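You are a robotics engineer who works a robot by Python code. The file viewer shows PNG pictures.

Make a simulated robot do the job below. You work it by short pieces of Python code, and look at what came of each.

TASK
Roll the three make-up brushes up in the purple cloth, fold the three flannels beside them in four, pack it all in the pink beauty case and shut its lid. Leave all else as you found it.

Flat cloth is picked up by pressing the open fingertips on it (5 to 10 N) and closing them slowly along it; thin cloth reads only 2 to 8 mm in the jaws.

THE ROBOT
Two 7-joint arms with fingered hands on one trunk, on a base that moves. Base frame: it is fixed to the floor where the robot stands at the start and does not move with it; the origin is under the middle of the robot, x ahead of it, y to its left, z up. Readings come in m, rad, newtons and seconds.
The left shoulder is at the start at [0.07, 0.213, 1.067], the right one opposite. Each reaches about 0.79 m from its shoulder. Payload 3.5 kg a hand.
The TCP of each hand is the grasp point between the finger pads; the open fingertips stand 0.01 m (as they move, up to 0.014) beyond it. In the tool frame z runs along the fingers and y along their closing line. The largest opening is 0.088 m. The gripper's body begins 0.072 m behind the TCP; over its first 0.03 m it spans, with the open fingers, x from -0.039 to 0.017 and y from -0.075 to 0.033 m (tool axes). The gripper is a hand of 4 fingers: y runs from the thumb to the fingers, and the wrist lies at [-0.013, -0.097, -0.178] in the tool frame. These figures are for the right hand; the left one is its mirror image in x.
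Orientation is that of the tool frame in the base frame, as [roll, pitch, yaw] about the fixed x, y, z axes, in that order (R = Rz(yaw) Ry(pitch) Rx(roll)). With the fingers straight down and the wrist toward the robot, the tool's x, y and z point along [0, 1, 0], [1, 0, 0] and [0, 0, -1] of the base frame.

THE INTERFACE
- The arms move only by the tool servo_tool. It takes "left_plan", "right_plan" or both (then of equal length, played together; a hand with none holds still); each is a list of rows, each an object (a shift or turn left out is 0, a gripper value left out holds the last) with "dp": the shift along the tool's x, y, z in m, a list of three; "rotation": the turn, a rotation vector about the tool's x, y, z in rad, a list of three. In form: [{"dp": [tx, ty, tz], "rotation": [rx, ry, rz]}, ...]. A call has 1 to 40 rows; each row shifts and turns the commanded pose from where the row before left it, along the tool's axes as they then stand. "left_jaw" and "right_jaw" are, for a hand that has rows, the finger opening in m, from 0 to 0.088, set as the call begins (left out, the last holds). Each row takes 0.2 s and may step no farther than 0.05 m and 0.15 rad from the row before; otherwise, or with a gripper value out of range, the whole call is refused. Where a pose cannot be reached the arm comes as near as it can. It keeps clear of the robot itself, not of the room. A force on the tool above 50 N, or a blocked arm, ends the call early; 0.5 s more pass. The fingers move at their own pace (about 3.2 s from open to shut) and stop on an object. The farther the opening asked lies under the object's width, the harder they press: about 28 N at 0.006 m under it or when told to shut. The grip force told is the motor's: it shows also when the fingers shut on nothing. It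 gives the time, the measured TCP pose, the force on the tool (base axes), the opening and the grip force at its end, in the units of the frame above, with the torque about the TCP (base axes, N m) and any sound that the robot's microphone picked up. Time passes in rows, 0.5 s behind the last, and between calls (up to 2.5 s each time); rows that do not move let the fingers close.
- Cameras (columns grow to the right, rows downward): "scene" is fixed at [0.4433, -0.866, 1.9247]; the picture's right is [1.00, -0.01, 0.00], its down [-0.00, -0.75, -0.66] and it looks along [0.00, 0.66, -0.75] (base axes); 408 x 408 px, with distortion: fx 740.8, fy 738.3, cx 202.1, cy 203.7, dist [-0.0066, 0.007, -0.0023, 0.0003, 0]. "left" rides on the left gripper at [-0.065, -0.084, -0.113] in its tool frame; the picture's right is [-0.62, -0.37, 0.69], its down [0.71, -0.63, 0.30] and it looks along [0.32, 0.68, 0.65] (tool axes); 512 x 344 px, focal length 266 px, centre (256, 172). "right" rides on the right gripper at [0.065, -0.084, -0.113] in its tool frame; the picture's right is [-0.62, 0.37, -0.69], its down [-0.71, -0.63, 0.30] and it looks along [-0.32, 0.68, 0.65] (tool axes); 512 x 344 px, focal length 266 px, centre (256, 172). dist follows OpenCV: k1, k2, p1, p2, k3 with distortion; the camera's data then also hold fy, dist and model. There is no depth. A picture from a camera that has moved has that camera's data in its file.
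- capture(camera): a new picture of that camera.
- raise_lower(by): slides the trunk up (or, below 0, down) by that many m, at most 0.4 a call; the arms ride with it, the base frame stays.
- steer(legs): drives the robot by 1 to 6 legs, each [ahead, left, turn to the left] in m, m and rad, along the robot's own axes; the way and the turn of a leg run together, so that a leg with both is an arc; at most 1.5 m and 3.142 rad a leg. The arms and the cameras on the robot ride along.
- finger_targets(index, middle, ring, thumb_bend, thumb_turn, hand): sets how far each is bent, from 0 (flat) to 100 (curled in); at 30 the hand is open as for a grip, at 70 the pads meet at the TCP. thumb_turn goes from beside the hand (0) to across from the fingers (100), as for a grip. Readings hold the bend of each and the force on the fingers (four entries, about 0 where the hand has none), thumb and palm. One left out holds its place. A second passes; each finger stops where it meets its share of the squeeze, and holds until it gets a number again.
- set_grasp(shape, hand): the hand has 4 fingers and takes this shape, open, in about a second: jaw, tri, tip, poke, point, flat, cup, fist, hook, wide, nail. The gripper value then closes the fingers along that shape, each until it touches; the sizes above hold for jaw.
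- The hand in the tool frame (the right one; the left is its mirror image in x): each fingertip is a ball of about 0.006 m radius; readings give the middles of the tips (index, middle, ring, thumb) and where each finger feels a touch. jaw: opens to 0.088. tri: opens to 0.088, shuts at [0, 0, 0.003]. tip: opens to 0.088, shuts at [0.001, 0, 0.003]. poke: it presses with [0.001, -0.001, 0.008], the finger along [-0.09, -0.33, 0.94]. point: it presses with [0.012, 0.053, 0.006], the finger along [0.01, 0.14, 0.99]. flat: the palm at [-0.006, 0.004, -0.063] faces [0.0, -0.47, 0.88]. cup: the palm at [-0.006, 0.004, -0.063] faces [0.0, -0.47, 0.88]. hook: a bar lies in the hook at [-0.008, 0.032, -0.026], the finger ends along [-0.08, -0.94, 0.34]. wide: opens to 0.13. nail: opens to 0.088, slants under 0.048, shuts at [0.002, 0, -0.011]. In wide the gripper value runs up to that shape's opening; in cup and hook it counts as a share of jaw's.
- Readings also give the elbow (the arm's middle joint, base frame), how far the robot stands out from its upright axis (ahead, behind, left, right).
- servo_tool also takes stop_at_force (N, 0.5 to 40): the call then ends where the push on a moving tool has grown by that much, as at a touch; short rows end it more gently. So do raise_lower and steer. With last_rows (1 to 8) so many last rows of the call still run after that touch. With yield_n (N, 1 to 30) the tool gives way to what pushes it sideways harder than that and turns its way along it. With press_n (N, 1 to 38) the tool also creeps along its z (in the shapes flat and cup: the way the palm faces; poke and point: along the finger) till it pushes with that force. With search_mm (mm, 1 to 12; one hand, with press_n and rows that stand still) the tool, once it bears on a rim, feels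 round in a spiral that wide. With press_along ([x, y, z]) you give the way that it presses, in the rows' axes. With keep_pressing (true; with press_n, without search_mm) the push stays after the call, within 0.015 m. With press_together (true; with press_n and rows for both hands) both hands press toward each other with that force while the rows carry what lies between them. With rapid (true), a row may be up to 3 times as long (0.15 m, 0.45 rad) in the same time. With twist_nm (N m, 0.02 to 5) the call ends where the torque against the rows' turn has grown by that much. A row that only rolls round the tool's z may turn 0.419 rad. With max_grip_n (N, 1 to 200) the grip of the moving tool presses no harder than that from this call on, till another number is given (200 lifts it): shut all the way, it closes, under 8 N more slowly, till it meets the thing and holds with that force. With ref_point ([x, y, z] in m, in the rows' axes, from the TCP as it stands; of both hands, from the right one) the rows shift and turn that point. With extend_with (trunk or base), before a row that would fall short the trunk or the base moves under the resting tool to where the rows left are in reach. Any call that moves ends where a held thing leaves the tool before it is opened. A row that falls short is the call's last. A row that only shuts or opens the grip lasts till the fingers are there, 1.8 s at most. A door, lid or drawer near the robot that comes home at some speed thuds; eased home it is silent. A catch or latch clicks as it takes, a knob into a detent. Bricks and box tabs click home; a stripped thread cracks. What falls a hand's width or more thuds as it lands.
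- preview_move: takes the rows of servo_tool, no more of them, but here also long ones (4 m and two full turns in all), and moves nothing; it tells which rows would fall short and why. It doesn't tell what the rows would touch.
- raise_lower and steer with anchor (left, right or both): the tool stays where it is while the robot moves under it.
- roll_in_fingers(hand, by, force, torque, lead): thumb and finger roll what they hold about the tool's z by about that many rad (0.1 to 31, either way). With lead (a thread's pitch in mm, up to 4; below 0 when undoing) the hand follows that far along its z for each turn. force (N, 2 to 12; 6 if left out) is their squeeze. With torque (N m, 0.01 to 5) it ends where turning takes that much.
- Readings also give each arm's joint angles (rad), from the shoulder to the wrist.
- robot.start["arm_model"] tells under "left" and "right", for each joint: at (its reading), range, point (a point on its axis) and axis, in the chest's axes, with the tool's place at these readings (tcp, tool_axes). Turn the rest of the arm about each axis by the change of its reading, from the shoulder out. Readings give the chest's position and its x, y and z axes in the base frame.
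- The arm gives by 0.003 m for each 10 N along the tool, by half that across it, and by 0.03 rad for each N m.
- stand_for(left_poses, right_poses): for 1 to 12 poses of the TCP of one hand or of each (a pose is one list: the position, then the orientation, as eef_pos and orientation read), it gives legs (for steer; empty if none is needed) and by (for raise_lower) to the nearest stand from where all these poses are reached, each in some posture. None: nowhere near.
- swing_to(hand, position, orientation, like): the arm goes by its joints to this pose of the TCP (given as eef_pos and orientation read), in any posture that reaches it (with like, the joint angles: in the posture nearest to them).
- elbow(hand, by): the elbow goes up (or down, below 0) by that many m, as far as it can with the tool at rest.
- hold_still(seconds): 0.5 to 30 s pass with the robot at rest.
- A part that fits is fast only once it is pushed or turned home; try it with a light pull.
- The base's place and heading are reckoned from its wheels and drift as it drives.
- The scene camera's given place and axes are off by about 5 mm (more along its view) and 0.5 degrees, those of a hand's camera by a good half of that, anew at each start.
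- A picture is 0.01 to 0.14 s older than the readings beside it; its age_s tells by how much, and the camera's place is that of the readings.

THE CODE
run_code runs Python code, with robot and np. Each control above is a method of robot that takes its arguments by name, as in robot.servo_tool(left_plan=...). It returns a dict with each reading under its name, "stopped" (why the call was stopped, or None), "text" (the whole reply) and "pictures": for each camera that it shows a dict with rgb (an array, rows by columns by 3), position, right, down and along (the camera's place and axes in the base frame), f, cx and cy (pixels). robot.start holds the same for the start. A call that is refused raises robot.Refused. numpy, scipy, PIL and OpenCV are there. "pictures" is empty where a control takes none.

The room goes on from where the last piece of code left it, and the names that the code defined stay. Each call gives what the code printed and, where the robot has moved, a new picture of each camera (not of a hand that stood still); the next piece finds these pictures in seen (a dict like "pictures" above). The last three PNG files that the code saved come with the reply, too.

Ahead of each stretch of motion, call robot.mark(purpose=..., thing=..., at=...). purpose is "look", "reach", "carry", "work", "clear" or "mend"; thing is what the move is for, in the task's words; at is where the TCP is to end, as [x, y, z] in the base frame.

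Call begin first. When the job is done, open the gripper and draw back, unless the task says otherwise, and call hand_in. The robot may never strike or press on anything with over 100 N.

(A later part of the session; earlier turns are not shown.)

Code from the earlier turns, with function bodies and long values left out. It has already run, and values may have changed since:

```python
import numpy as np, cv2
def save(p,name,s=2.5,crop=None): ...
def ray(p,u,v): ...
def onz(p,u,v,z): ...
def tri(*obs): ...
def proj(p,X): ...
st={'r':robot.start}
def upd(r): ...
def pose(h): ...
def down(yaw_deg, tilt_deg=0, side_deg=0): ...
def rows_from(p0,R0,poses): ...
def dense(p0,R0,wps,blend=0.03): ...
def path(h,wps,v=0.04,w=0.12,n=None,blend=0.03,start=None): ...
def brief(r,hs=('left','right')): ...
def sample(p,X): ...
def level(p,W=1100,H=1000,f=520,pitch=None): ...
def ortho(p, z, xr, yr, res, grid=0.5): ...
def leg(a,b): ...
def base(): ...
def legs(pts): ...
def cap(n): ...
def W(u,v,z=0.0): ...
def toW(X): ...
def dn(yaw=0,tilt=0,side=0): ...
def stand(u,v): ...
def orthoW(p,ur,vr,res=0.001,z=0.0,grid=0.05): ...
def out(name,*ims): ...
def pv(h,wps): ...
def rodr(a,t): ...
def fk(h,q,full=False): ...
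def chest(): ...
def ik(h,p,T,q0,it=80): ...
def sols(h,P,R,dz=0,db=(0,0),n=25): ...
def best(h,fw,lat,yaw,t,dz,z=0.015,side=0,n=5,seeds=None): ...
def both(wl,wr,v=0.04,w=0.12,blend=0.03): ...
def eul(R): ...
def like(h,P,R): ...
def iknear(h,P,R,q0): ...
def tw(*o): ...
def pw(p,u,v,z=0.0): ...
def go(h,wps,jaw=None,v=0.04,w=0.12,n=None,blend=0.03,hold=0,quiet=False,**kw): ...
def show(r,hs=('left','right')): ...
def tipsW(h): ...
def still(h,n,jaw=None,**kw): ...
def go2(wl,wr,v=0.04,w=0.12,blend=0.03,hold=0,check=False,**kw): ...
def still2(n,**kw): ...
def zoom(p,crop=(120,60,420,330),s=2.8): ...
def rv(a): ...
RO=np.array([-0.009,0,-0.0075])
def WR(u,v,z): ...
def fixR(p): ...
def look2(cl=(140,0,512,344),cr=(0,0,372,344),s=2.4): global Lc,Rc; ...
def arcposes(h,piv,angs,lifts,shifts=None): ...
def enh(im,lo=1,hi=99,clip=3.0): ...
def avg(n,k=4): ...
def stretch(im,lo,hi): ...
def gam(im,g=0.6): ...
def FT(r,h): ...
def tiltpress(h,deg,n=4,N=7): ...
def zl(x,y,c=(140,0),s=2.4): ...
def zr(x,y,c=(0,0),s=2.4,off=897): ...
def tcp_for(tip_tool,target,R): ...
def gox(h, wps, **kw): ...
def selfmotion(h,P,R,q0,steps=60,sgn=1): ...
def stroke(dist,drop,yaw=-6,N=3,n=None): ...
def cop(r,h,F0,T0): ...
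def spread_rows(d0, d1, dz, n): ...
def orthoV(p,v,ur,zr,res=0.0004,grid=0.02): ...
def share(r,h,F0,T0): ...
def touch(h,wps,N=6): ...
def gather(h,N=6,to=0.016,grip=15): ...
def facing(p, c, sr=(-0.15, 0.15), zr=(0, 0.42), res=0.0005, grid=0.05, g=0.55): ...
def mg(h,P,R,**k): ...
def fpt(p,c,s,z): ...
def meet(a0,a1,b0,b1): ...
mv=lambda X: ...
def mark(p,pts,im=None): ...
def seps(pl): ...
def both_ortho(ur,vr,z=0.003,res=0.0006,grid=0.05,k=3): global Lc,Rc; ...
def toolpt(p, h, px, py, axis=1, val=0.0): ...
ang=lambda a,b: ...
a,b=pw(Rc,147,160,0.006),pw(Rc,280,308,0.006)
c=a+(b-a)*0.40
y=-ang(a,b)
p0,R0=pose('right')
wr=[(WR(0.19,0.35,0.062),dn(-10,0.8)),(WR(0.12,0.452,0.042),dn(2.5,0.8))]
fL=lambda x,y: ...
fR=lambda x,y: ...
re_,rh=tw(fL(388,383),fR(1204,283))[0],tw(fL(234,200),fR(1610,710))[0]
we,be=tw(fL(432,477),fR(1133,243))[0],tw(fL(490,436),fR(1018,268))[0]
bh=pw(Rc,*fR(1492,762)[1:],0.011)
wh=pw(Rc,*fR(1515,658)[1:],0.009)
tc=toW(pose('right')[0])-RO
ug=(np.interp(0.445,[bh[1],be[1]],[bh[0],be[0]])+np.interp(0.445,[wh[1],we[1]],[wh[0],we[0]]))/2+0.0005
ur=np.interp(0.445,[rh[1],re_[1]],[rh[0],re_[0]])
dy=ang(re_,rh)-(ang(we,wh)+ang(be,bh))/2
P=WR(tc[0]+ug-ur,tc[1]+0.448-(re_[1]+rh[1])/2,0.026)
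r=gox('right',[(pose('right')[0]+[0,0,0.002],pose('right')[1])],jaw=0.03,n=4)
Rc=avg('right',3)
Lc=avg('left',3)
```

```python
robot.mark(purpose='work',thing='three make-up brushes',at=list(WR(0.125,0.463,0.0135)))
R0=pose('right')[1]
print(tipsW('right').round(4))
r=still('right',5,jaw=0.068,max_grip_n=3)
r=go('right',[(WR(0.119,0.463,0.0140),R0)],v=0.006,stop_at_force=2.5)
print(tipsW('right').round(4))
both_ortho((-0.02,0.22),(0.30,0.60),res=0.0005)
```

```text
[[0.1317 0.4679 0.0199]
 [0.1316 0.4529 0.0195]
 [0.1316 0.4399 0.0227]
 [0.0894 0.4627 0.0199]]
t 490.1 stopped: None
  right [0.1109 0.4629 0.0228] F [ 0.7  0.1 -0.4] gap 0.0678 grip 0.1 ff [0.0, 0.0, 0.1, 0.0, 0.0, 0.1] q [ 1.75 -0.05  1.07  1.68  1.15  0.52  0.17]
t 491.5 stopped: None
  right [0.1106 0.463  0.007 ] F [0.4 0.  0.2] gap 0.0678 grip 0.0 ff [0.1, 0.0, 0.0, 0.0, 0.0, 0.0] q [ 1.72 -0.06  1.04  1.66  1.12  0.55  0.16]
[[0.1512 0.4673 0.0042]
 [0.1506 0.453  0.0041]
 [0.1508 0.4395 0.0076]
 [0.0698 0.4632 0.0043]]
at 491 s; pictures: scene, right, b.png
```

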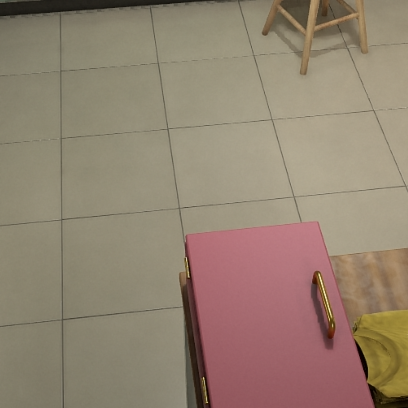

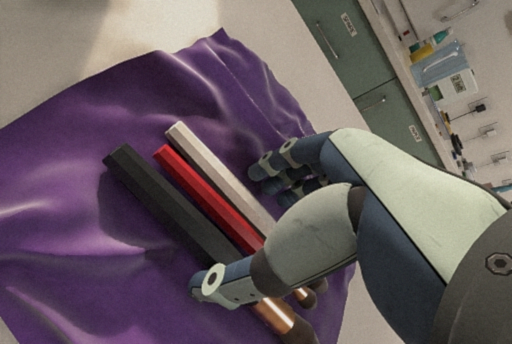

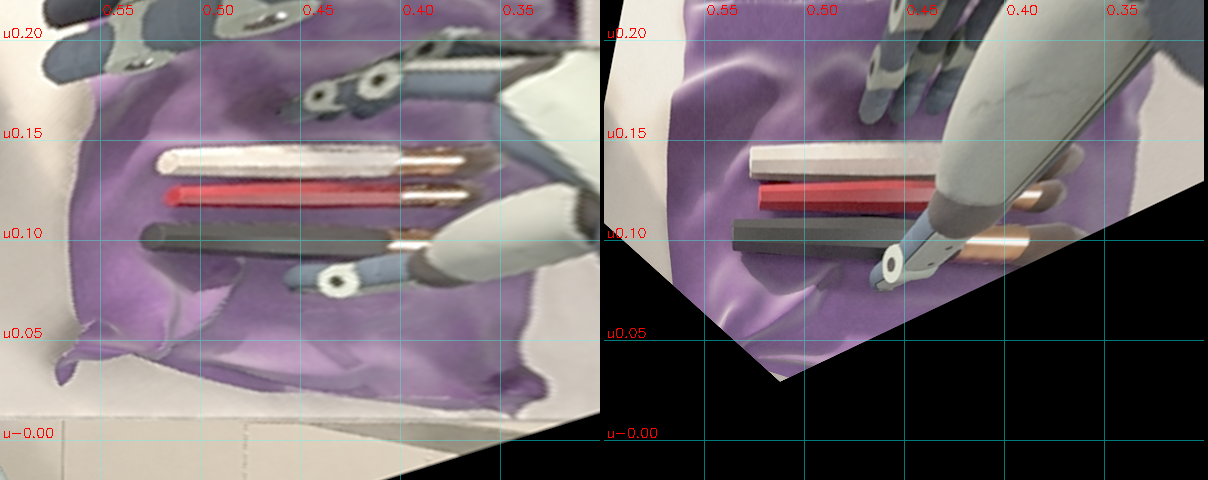

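```python
r=go('right',[(WR(0.125,0.463,0.0145),R0)],jaw=0.042,n=5,max_grip_n=3,hold=2)
print(tipsW('right').round(4))
both_ortho((-0.02,0.22),(0.30,0.60),res=0.0005)
```

```text
t 497.8 stopped: None
  right [0.1155 0.4628 0.0076] F [0.6 0.  2.4] gap 0.0473 grip 3.0 ff [1.9, 0.7, 0.4, 0.1, 2.5, 0.0] q [ 1.72 -0.06  1.04  1.64  1.11  0.54  0.13]
[[0.1447 0.4679 0.0048]
 [0.1463 0.4545 0.0047]
 [0.1428 0.4382 0.0088]
 [0.0842 0.462  0.004 ]]
at 498 s; pictures: scene, right, b.png
```

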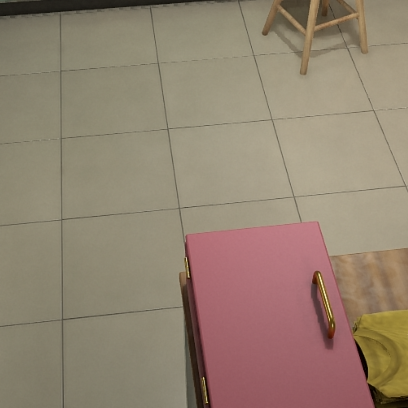

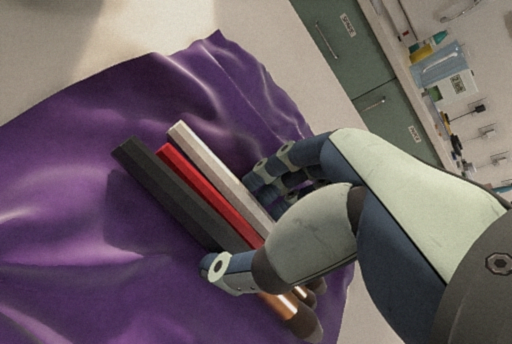

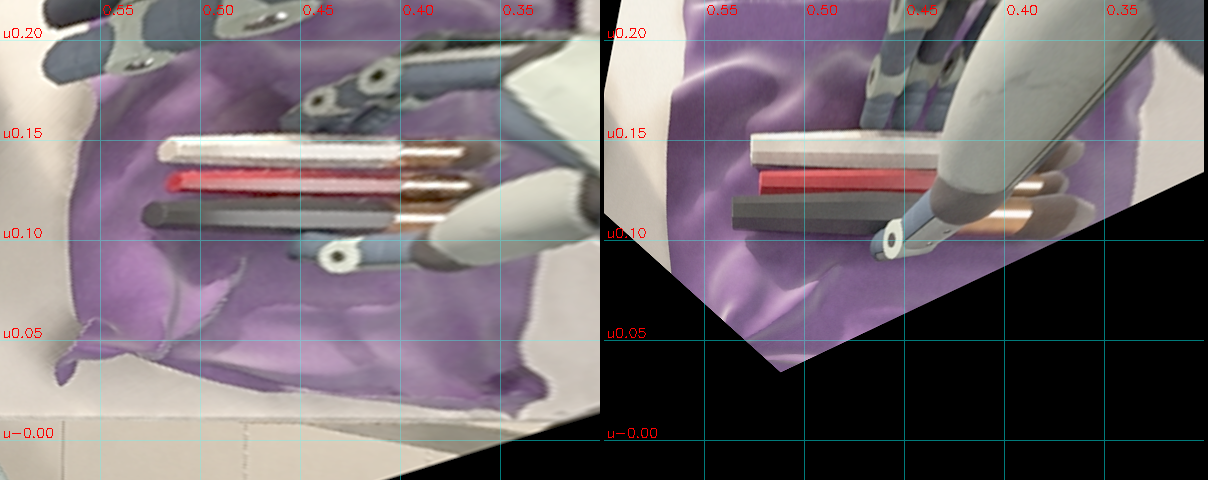

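```python
for h,P,R in [('left',W(0.05,0.555,0.01),dn(-10,0)),('right',WR(0.036,0.35,0.01),dn(10,0)),('left',W(0.16,0.555,0.02),dn(-10,0)),('right',WR(0.16,0.35,0.02),dn(10,0)),('left',W(0.235,0.55,0.01),dn(-10,0)),('right',WR(0.255,0.345,0.01),dn(10,0))]:
    print(h,mg(h,P,R))
out('a.png',gam(zoom(Lc,(300,50,400,130),9)),gam(zoom(Lc,(230,0,330,80),9)))
print(toW(Lc['position']))
```

```text
left (0.39, array([ 2.  ,  0.33,  0.59,  2.23,  0.58,  0.74, -0.16]))
right (0.38, array([ 1.69,  0.4 ,  1.02,  2.23,  1.09,  0.86, -0.  ]))
left (0.8, array([ 1.88,  0.44,  0.79,  1.81,  0.6 ,  0.45, -0.5 ]))
right (0.75, array([ 1.78,  0.39,  0.93,  1.79,  0.72,  0.52, -0.44]))
left (0.8, array([ 1.64,  0.42,  1.07,  1.4 ,  0.67,  0.33, -0.8 ]))
right (0.74, array([ 1.58,  0.34,  1.15,  1.29,  0.7 ,  0.34, -0.82]))
[0.0642 0.7512 0.2495]
at 498 s; pictures: a.png
```

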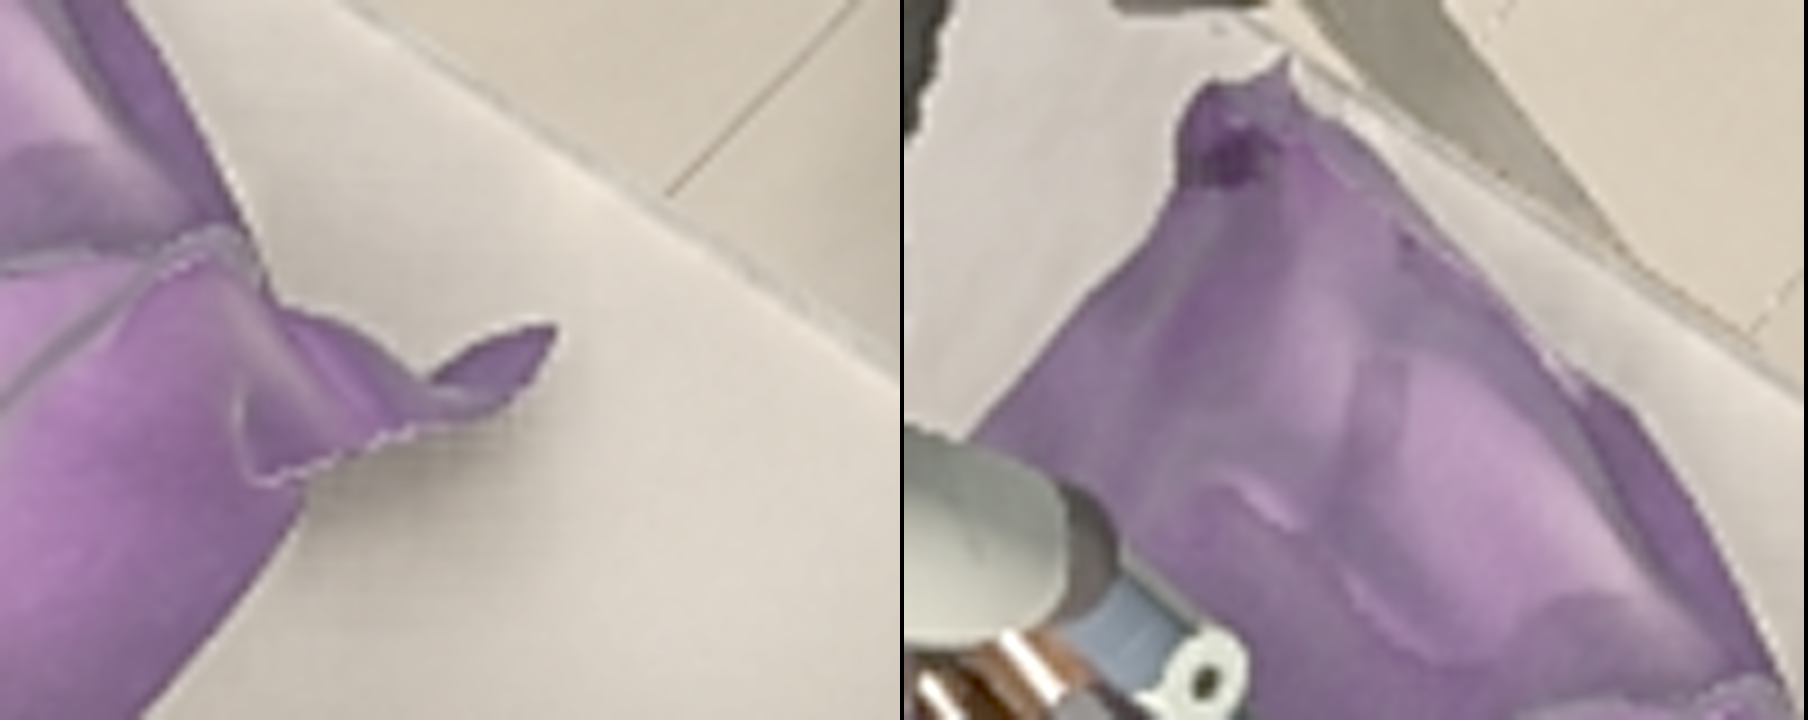

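```python
Lold=Lc
robot.mark(purpose='reach',thing='purple cloth (near corners)',at=list(W(0.045,0.56,0.06)))
r=still('right',3,jaw=0.058)
wl=[(W(0.10,0.64,0.115),dn(-55,-3)),(W(0.045,0.562,0.06),dn(-10,0))]
wr=[(WR(0.125,0.463,0.04),R0),(WR(0.11,0.43,0.062),dn(3,0)),(WR(0.034,0.35,0.055),dn(10,0))]
pl=both(wl,wr,v=0.03,w=0.12);print(seps(pl))
r=go2(wl,wr,v=0.03,w=0.12,check=True,left_jaw=0.036)
r=still('right',4,jaw=0.034) if False else r
both_ortho((-0.03,0.2),(0.29,0.62),res=0.0005)
look2((0,0,512,344),(0,0,512,344),1.9)
```

```text
t 499.4 stopped: None
  right [0.1157 0.4629 0.0068] F [0.5 0.2 0.1] gap 0.0583 grip 0.1 ff [0.0, 0.1, 0.0, 0.0, 0.1, 0.0] q [ 1.72 -0.06  1.04  1.64  1.11  0.54  0.13]
[0.239 0.229 0.224 0.222 0.223 0.223 0.221 0.219 0.217 0.215 0.214 0.213 0.212]
t 502.6 stopped: None
  left [0.0445 0.5621 0.0597] F [-0.1 -0.2 -0.7] gap 0.0365 grip 0.0 ff [0.0, 0.0, 0.0, 0.0, 0.0, 0.0] q [ 1.98  0.59  0.91  2.34  0.94  0.68 -0.16]
  right [0.0243 0.3493 0.0481] F [0.4 0.2 0. ] gap 0.0583 grip 0.0 ff [0.0, 0.1, 0.0, 0.0, 0.0, 0.0] q [1.89 0.35 1.   2.34 1.14 0.73 0.18]
at 503 s; pictures: scene, right, left, b.png, a.png
```

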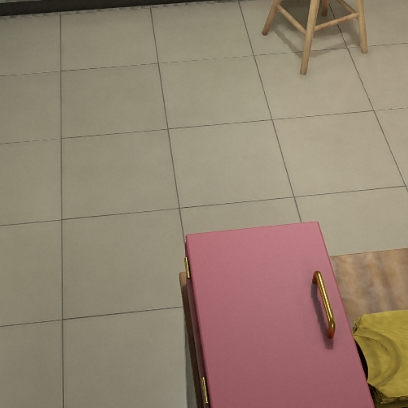

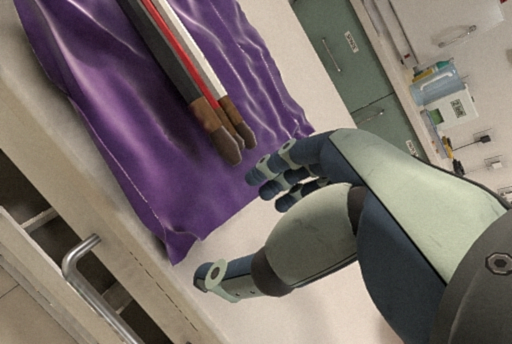

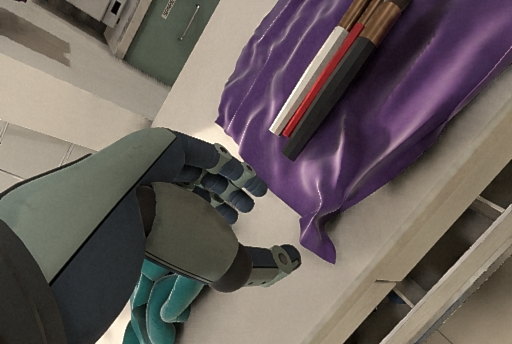

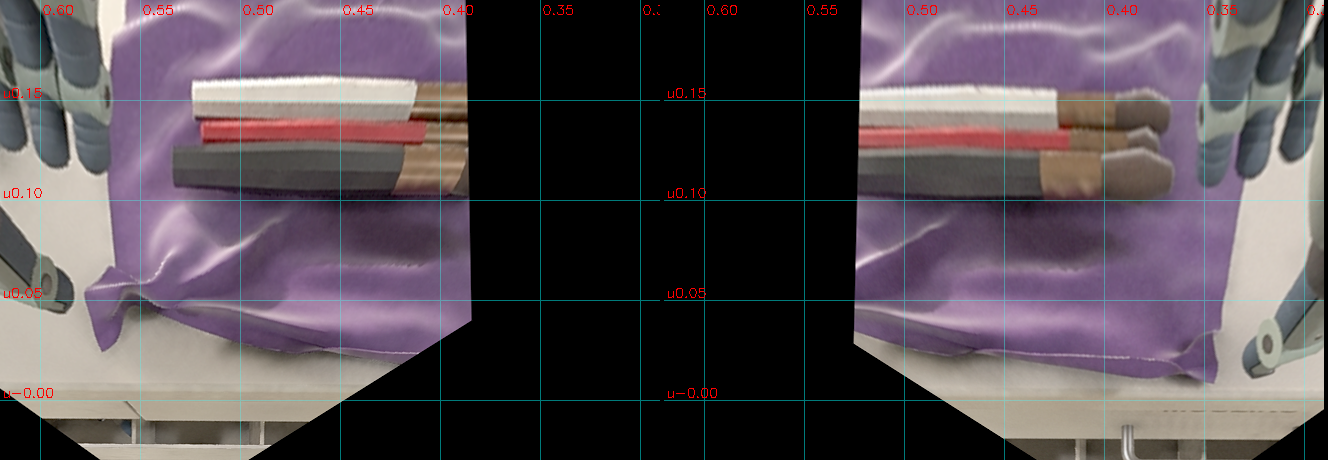

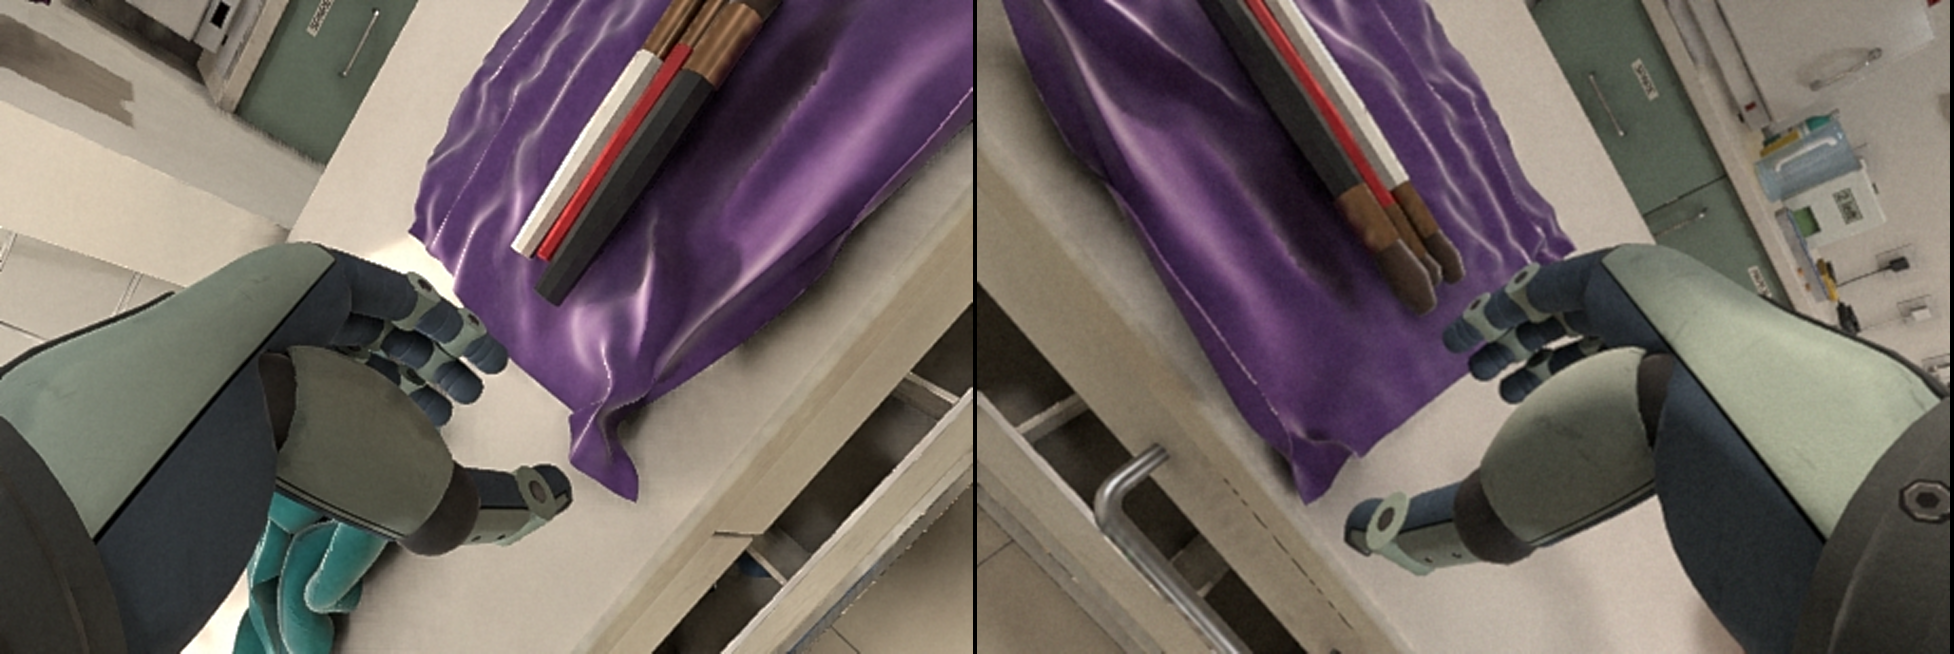

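```python
print('Ltip',tw((Lold,361.8,86.3),(Lc,335.3,263.7)))
print('Lapex',tw((Lold,347.8,96.7),(Lc,300,241.6)))
print('L3',tw((Lold,327.8,103.3),(Lc,300,213)))
print('L ridge',tw((Lold,322,76),(Lc,322,208)))
print('Rtip',tw((Lold,272.7,6.3),(Rc,174.7,265.3)))
print('Rwad',tw((Lold,263,11),(Rc,197,238)))
out('a.png',gam(zoom(Lc,(280,180,380,280),9)),gam(zoom(Rc,(140,200,240,300),9)))
```

```text
Ltip (array([ 0.026 ,  0.5692, -0.0001]), [0.001, 0.001])
Lapex (array([0.0458, 0.5737, 0.014 ]), [0.002, 0.002])
L3 (array([0.0624, 0.5594, 0.0118]), [0.0011, 0.0011])
L ridge (array([0.0442, 0.5417, 0.0256]), [0.0016, 0.0016])
Rtip (array([0.0107, 0.3436, 0.0017]), [0.0005, 0.0005])
Rwad (array([0.0266, 0.3498, 0.0147]), [0.0005, 0.0005])
at 503 s; pictures: a.png
```

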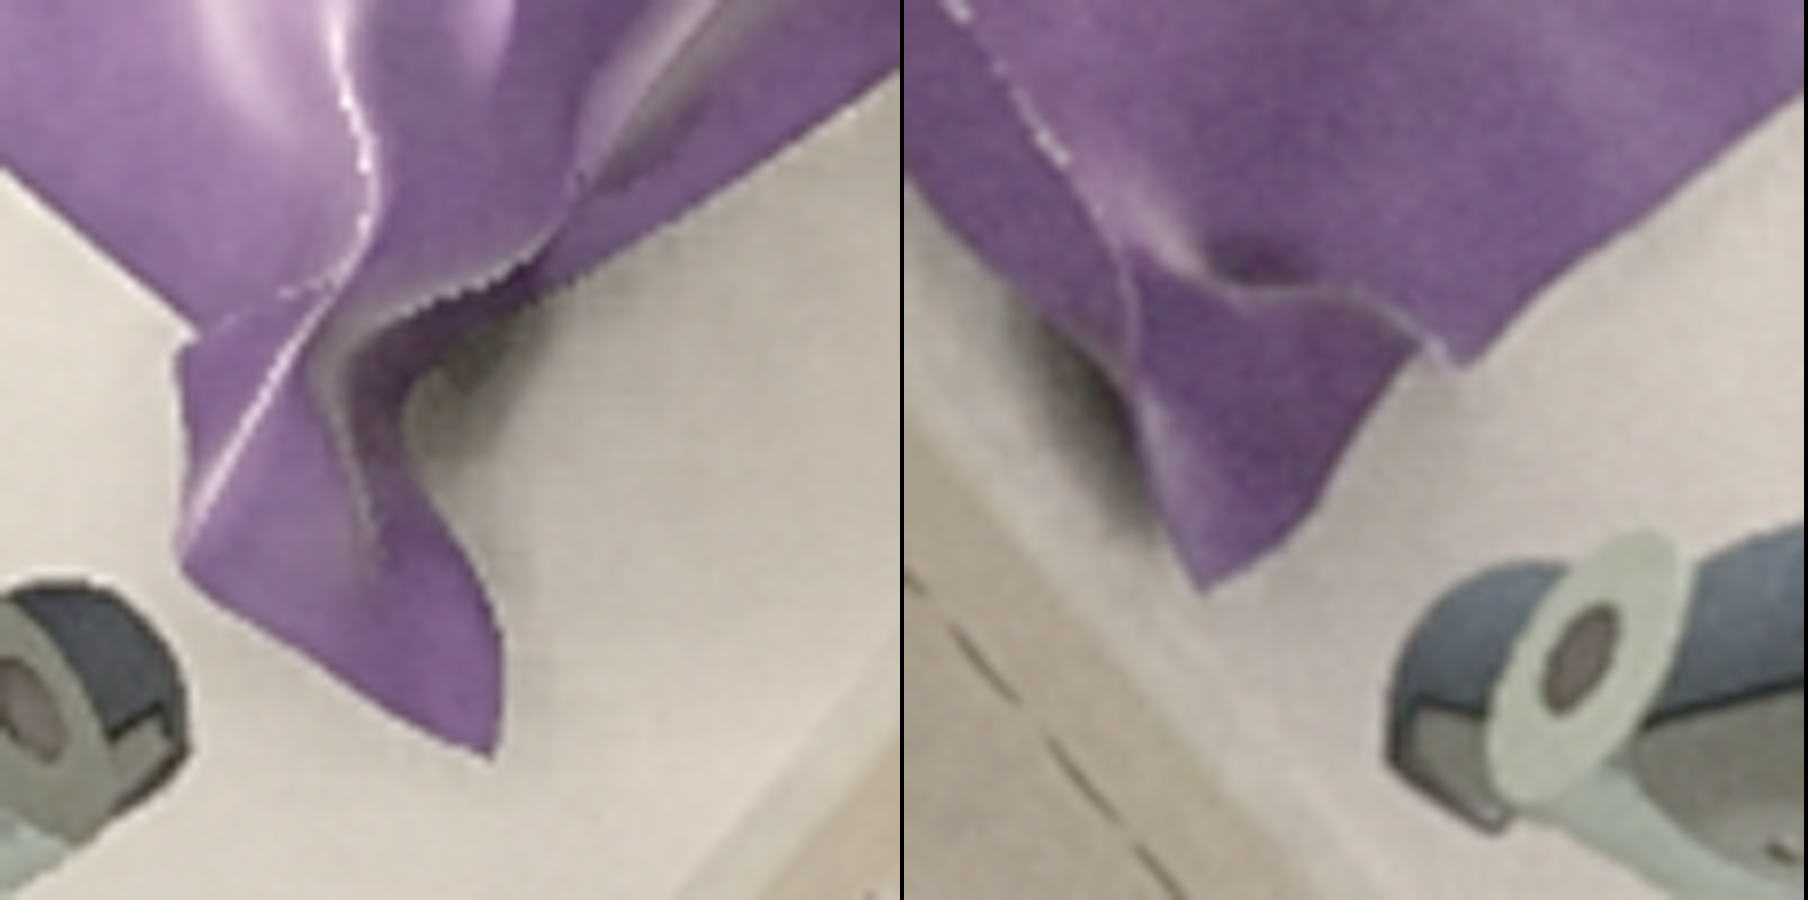

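```python
robot.mark(purpose='reach',thing='purple cloth (near corners)',at=list(W(0.047,0.557,0.011)))
wl=[(W(0.047,0.557,0.03),dn(-10,0)),(W(0.047,0.557,0.0115),dn(-10,0))]
wr=[(WR(0.027,0.357,0.03),dn(10,0)),(WR(0.027,0.357,0.0115),dn(10,0))]
r=go2(wl,wr,v=0.009,blend=0.008,left_jaw=0.032,right_jaw=0.030,stop_at_force=3,max_grip_n=15)
print(tipsW('left').round(4),(tipsW('right')-RO).round(4))
look2((200,120,400,320),(112,120,312,320),4.5)
```

```text
t 505.7 stopped: None
  left [0.0472 0.5564 0.0112] F [-0.1 -0.4 -0.2] gap 0.0332 grip 0.1 ff [0.1, 0.0, 0.0, 0.1, 0.0, 0.0] q [ 1.82  0.56  0.87  2.24  0.83  0.79 -0.26]
  right [0.0182 0.3572 0.0033] F [ 0.5 -0.3  0.1] gap 0.0308 grip 0.1 ff [0.1, 0.0, 0.0, 0.0, 0.1, 0.0] q [1.75 0.29 0.95 2.25 1.1  0.85 0.16]
[[0.0678 0.5472 0.0076]
 [0.0708 0.5626 0.0078]
 [0.0723 0.5748 0.011 ]
 [0.0245 0.5597 0.0094]] [[0.0471 0.3659 0.0076]
 [0.0493 0.3517 0.0084]
 [0.0538 0.3379 0.0105]
 [0.0064 0.3536 0.009 ]]
at 506 s; pictures: scene, right, left, a.png
```

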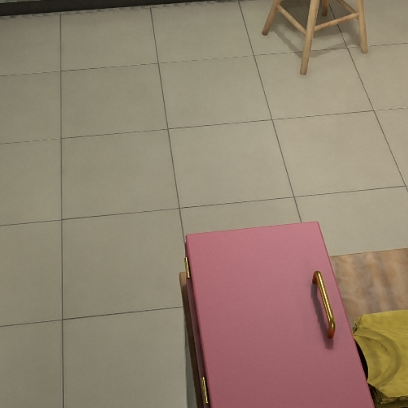

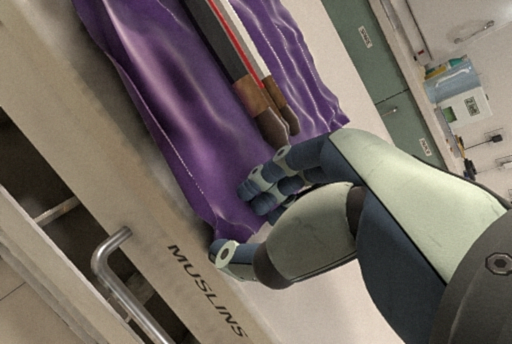

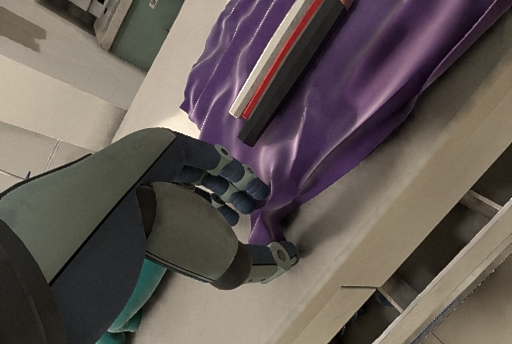

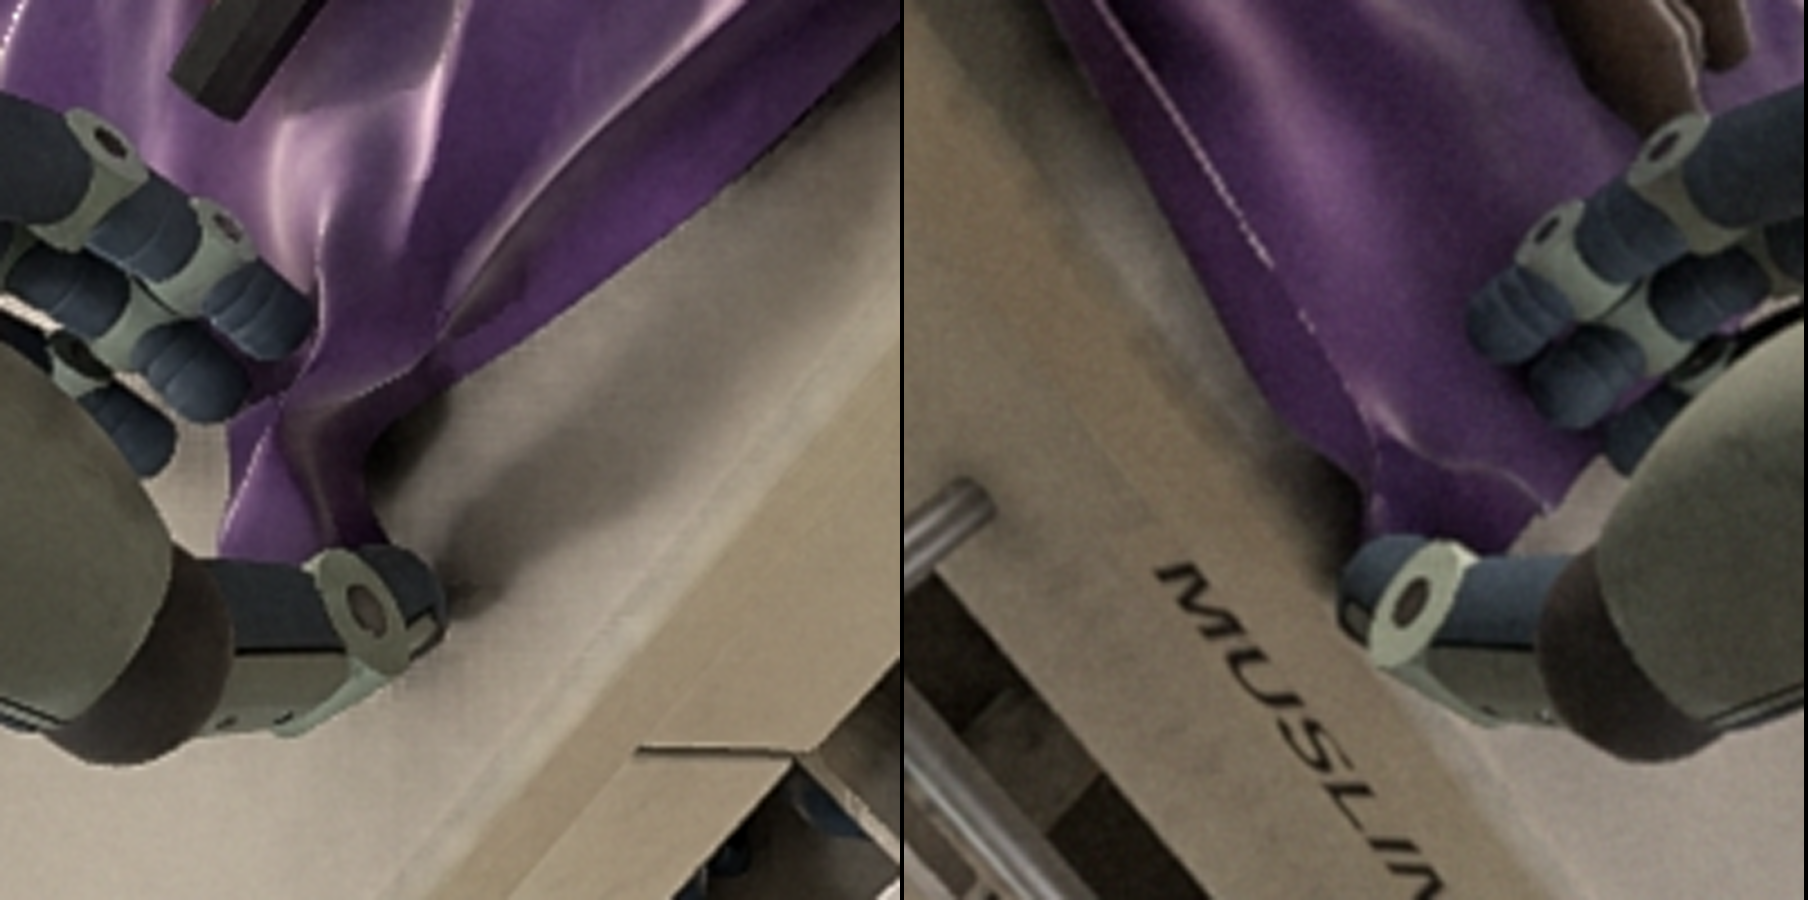

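```python
robot.mark(purpose='work',thing='purple cloth (roll: first turn over the brushes)',at=list(W(0.062,0.557,0.04)))
rows=[{'dp':[0,0,0.0012]}]+[{'dp':[0,0,0]}]*7
r=upd(robot.servo_tool(left_plan=rows,right_plan=rows,left_jaw=0,right_jaw=0,max_grip_n=15));show(r)
wl=[(W(0.054,0.557,0.028),dn(-10,0)),(W(0.066,0.557,0.042),dn(-10,0))]
wr=[(WR(0.036,0.357,0.030),dn(10,0)),(WR(0.056,0.357,0.052),dn(10,0))]
r=go2(wl,wr,v=0.012,blend=0.01)
look2((0,0,512,344),(0,0,512,344),1.9)
```

```text
t 507.8 stopped: None
  left [0.0472 0.5566 0.0107] F [-0.  -0.3  0.3] gap 0.0 grip 14.7 ff [0.1, 0.0, 0.0, 0.0, 0.1, 0.0] q [ 1.82  0.56  0.87  2.24  0.83  0.79 -0.26]
  right [0.0185 0.3575 0.0032] F [0.3 0.4 2. ] gap 0.0 grip 14.3 ff [0.1, 0.0, 0.0, 0.1, 0.4, 0.1] q [1.75 0.29 0.95 2.25 1.1  0.85 0.16]
t 509.7 stopped: None
  left [0.0662 0.5571 0.0419] F [-0.5 -0.4 -0.6] gap 0.0 grip 14.6 ff [0.0, 0.0, 0.0, 0.0, 0.0, 0.0] q [ 1.91  0.58  0.9   2.23  0.86  0.69 -0.27]
  right [0.047  0.3571 0.0431] F [0.3 0.3 0.1] gap 0.0 grip 14.9 ff [0.0, 0.1, 0.1, 0.0, 0.1, 0.0] q [1.87 0.35 1.   2.23 1.07 0.69 0.05]
at 510 s; pictures: scene, right, left, a.png
```

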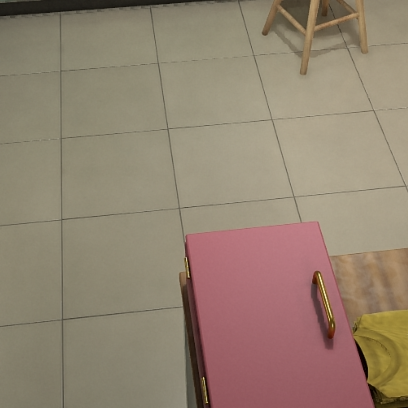

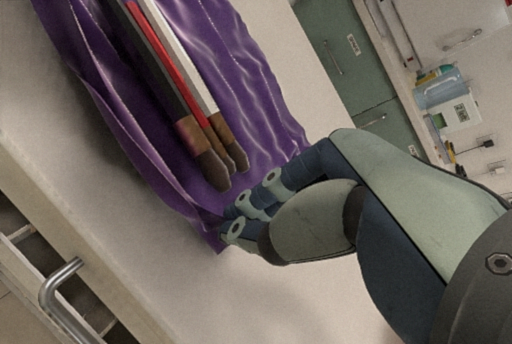

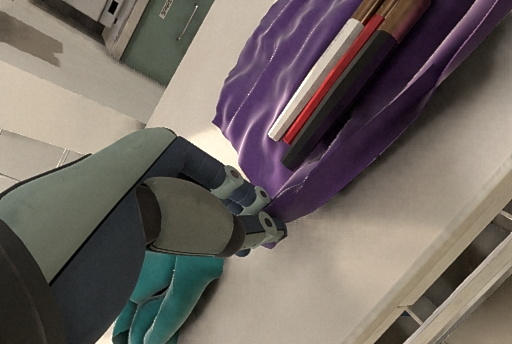

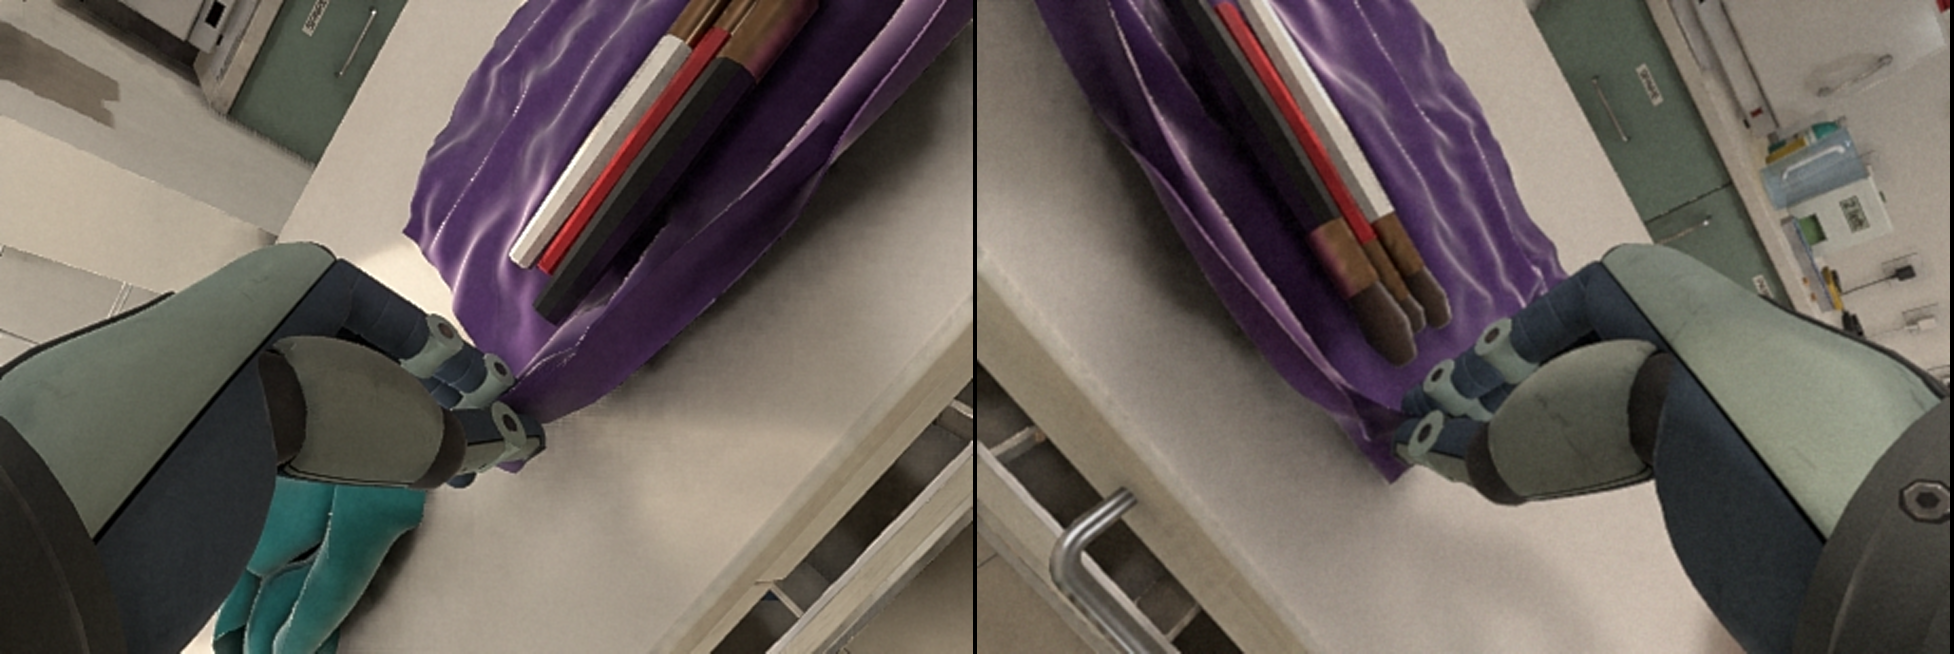

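```python
robot.mark(purpose='work',thing='purple cloth (roll: first turn over the brushes)',at=list(W(0.152,0.559,0.024)))
wl=[(W(0.095,0.558,0.058),dn(-10,-5)),(W(0.128,0.559,0.050),dn(-10,-11)),(W(0.150,0.559,0.030),dn(-10,-15))]
wr=[(WR(0.092,0.356,0.072),dn(10,-5)),(WR(0.137,0.355,0.060),dn(10,-11)),(WR(0.164,0.355,0.030),dn(10,-15))]
r=go2(wl,wr,v=0.012,blend=0.02,check=True)
look2((0,0,512,344),(0,0,512,344),1.9)
both_ortho((0.03,0.3),(0.29,0.62),res=0.0005,z=0.01)
```

```text
t 513.0 stopped: None
  left [0.1502 0.5597 0.0298] F [-0.4 -0.5 -0.5] gap 0.0 grip 15.4 ff [0.1, 0.0, 0.1, 0.0, 0.0, 0.0] q [ 1.86  0.43  0.94  1.66  0.84  0.12 -0.54]
  right [0.1546 0.3545 0.0231] F [ 0.3  0.2 -0.1] gap 0.0 grip 15.3 ff [0.0, 0.0, 0.1, 0.0, 0.0, 0.0] q [ 1.79  0.3   1.02  1.57  0.9   0.14 -0.48]
at 513 s; pictures: scene, right, left, a.png, b.png
```

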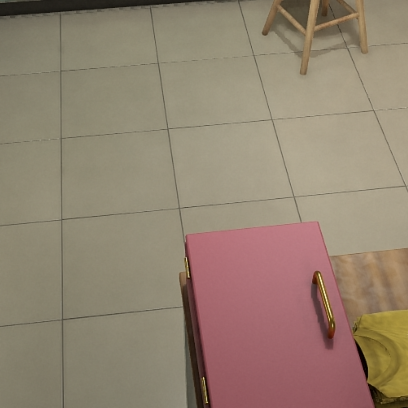

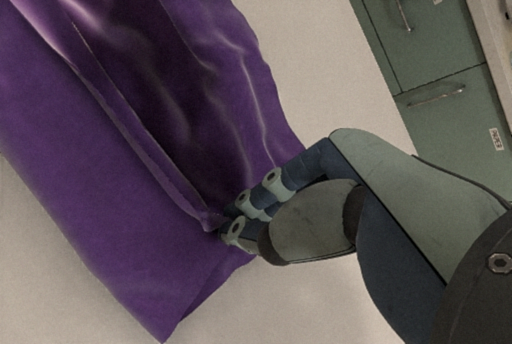

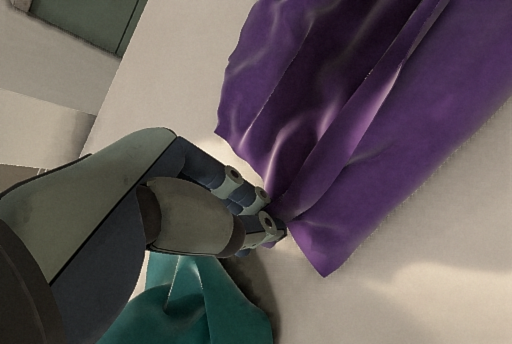

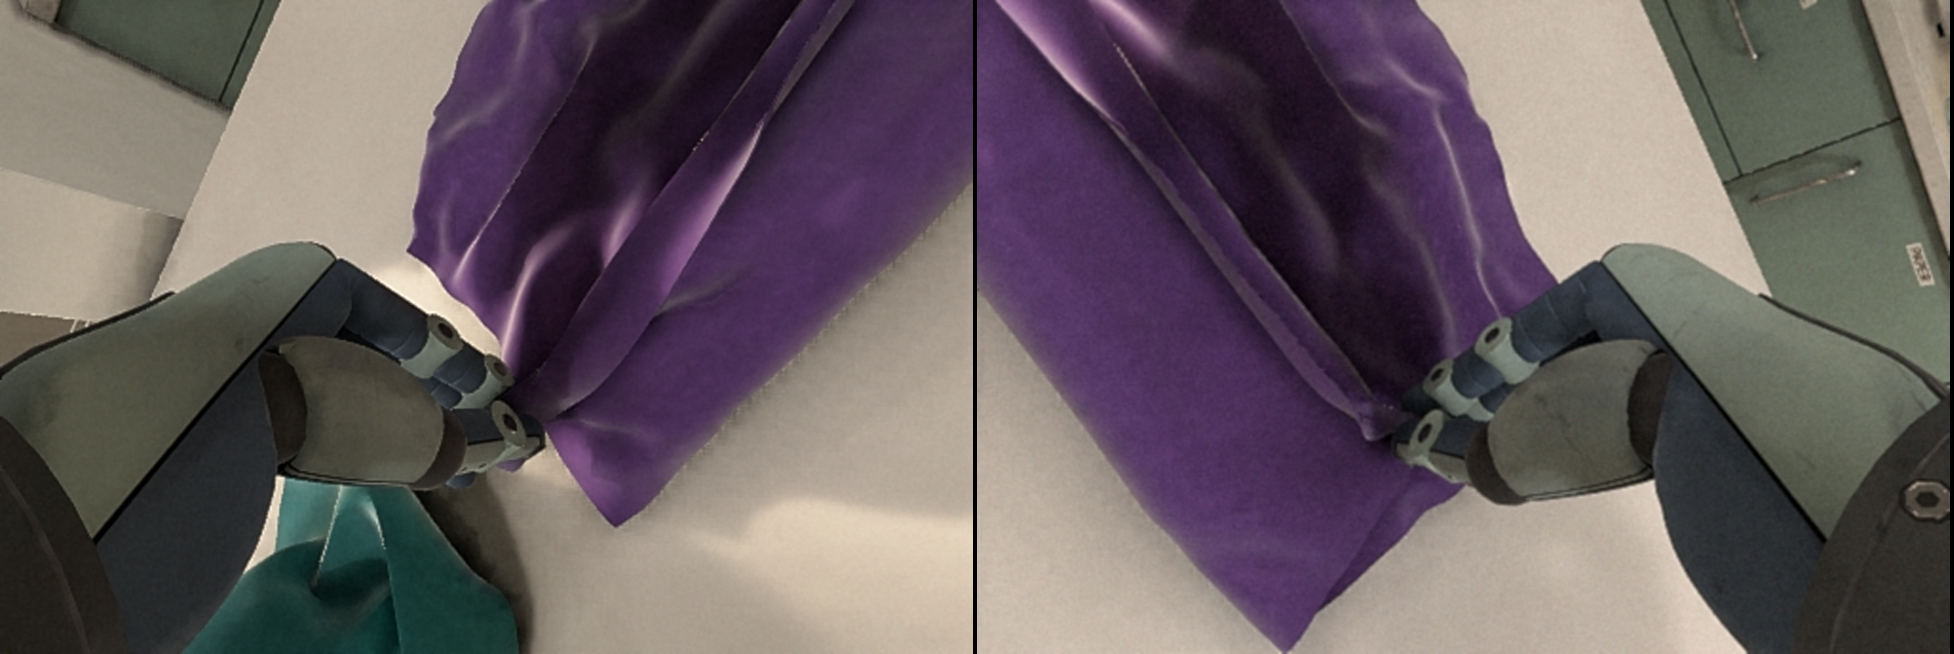

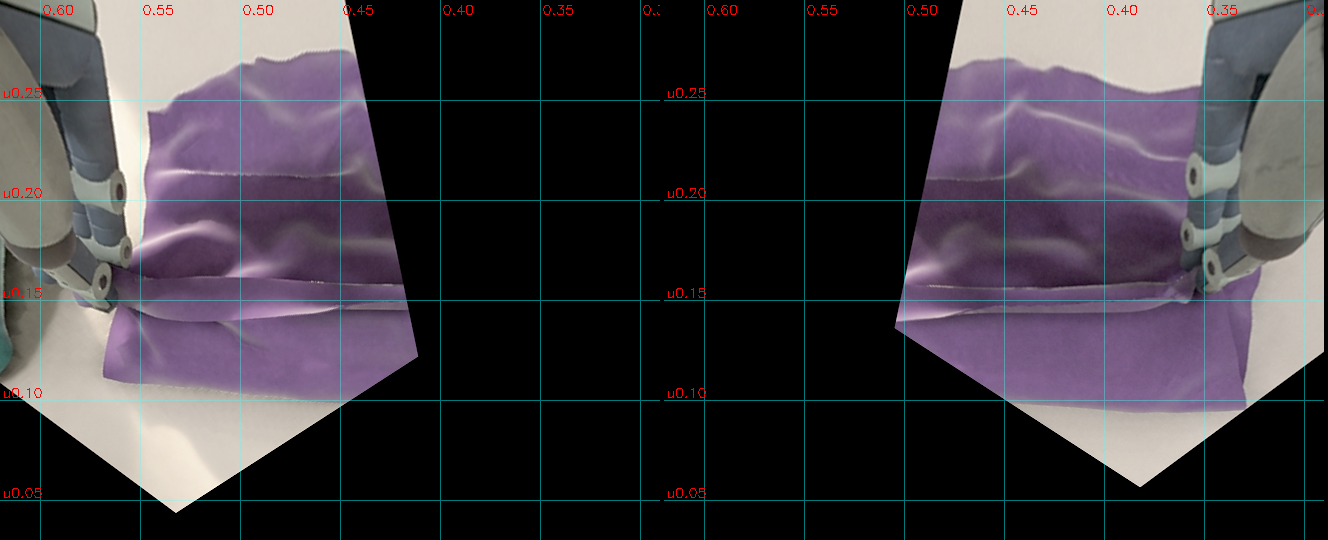

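```python
wl=[(W(0.160,0.559,0.017),dn(-10,-15))]
wr=[(WR(0.178,0.355,0.016),dn(10,-15))]
r=go2(wl,wr,v=0.008,stop_at_force=4)
wl=[(W(0.165,0.560,0.018),dn(-10,-14))]
wr=[(WR(0.183,0.354,0.017),dn(10,-14))]
pl=dict(left_plan=path('left',wl,n=3),right_plan=path('right',wr,n=3))
robot.mark(purpose='reach',thing='purple cloth (far corners)',at=list(W(0.23,0.545,0.05)))
r=upd(robot.servo_tool(**pl,left_jaw=0.016,right_jaw=0.016));show(r)
wl=[(W(0.172,0.572,0.045),dn(-10,-11)),(W(0.20,0.565,0.06),dn(-10,-5)),(W(0.225,0.545,0.055),dn(-10,0))]
wr=[(WR(0.19,0.342,0.045),dn(10,-11)),(WR(0.22,0.338,0.06),dn(10,-5)),(WR(0.25,0.342,0.055),dn(10,0))]
r=go2(wl,wr,v=0.02,blend=0.015,check=True,left_jaw=0.036,right_jaw=0.036)
look2((0,0,512,344),(0,0,512,344),1.9)
both_ortho((0.08,0.33),(0.29,0.62),res=0.0005,z=0.003)
```

```text
t 514.5 stopped: None
  left [0.1599 0.5587 0.0168] F [-0.4 -0.7 -0.3] gap 0.0 grip 14.7 ff [0.0, 0.1, 0.0, 0.0, 0.1, 0.0] q [ 1.82  0.4   0.92  1.58  0.82  0.1  -0.56]
  right [0.169  0.355  0.0082] F [ 0.5 -0.1  0. ] gap 0.0 grip 15.1 ff [0.0, 0.1, 0.1, 0.0, 0.0, 0.0] q [ 1.75  0.27  1.    1.47  0.86  0.12 -0.52]
t 515.6 stopped: None
  left [0.1649 0.5596 0.0185] F [-0.5 -0.1 -0.6] gap 0.0184 grip 1.3 ff [0.1, 0.1, 0.0, 0.0, 0.1, 0.0] q [ 1.82  0.42  0.92  1.59  0.8   0.12 -0.57]
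  right [0.1739 0.3535 0.0091] F [ 0.1  0.1 -0.2] gap 0.0173 grip 0.0 ff [0.0, 0.0, 0.1, 0.0, 0.1, 0.0] q [ 1.75  0.27  0.99  1.46  0.85  0.11 -0.54]
t 517.5 stopped: None
  left [0.2245 0.5447 0.0551] F [-0.4 -0.2 -0.5] gap 0.0359 grip 0.0 ff [0.0, 0.1, 0.1, 0.0, 0.0, 0.0] q [ 1.85  0.4   0.92  1.55  0.67  0.27 -0.62]
  right [0.2416 0.3419 0.0477] F [0.6 0.1 0. ] gap 0.0359 grip 0.2 ff [0.1, 0.0, 0.0, 0.0, 0.0, 0.0] q [ 1.78  0.32  0.99  1.42  0.71  0.26 -0.63]
at 517 s; pictures: scene, right, left, a.png, b.png
```

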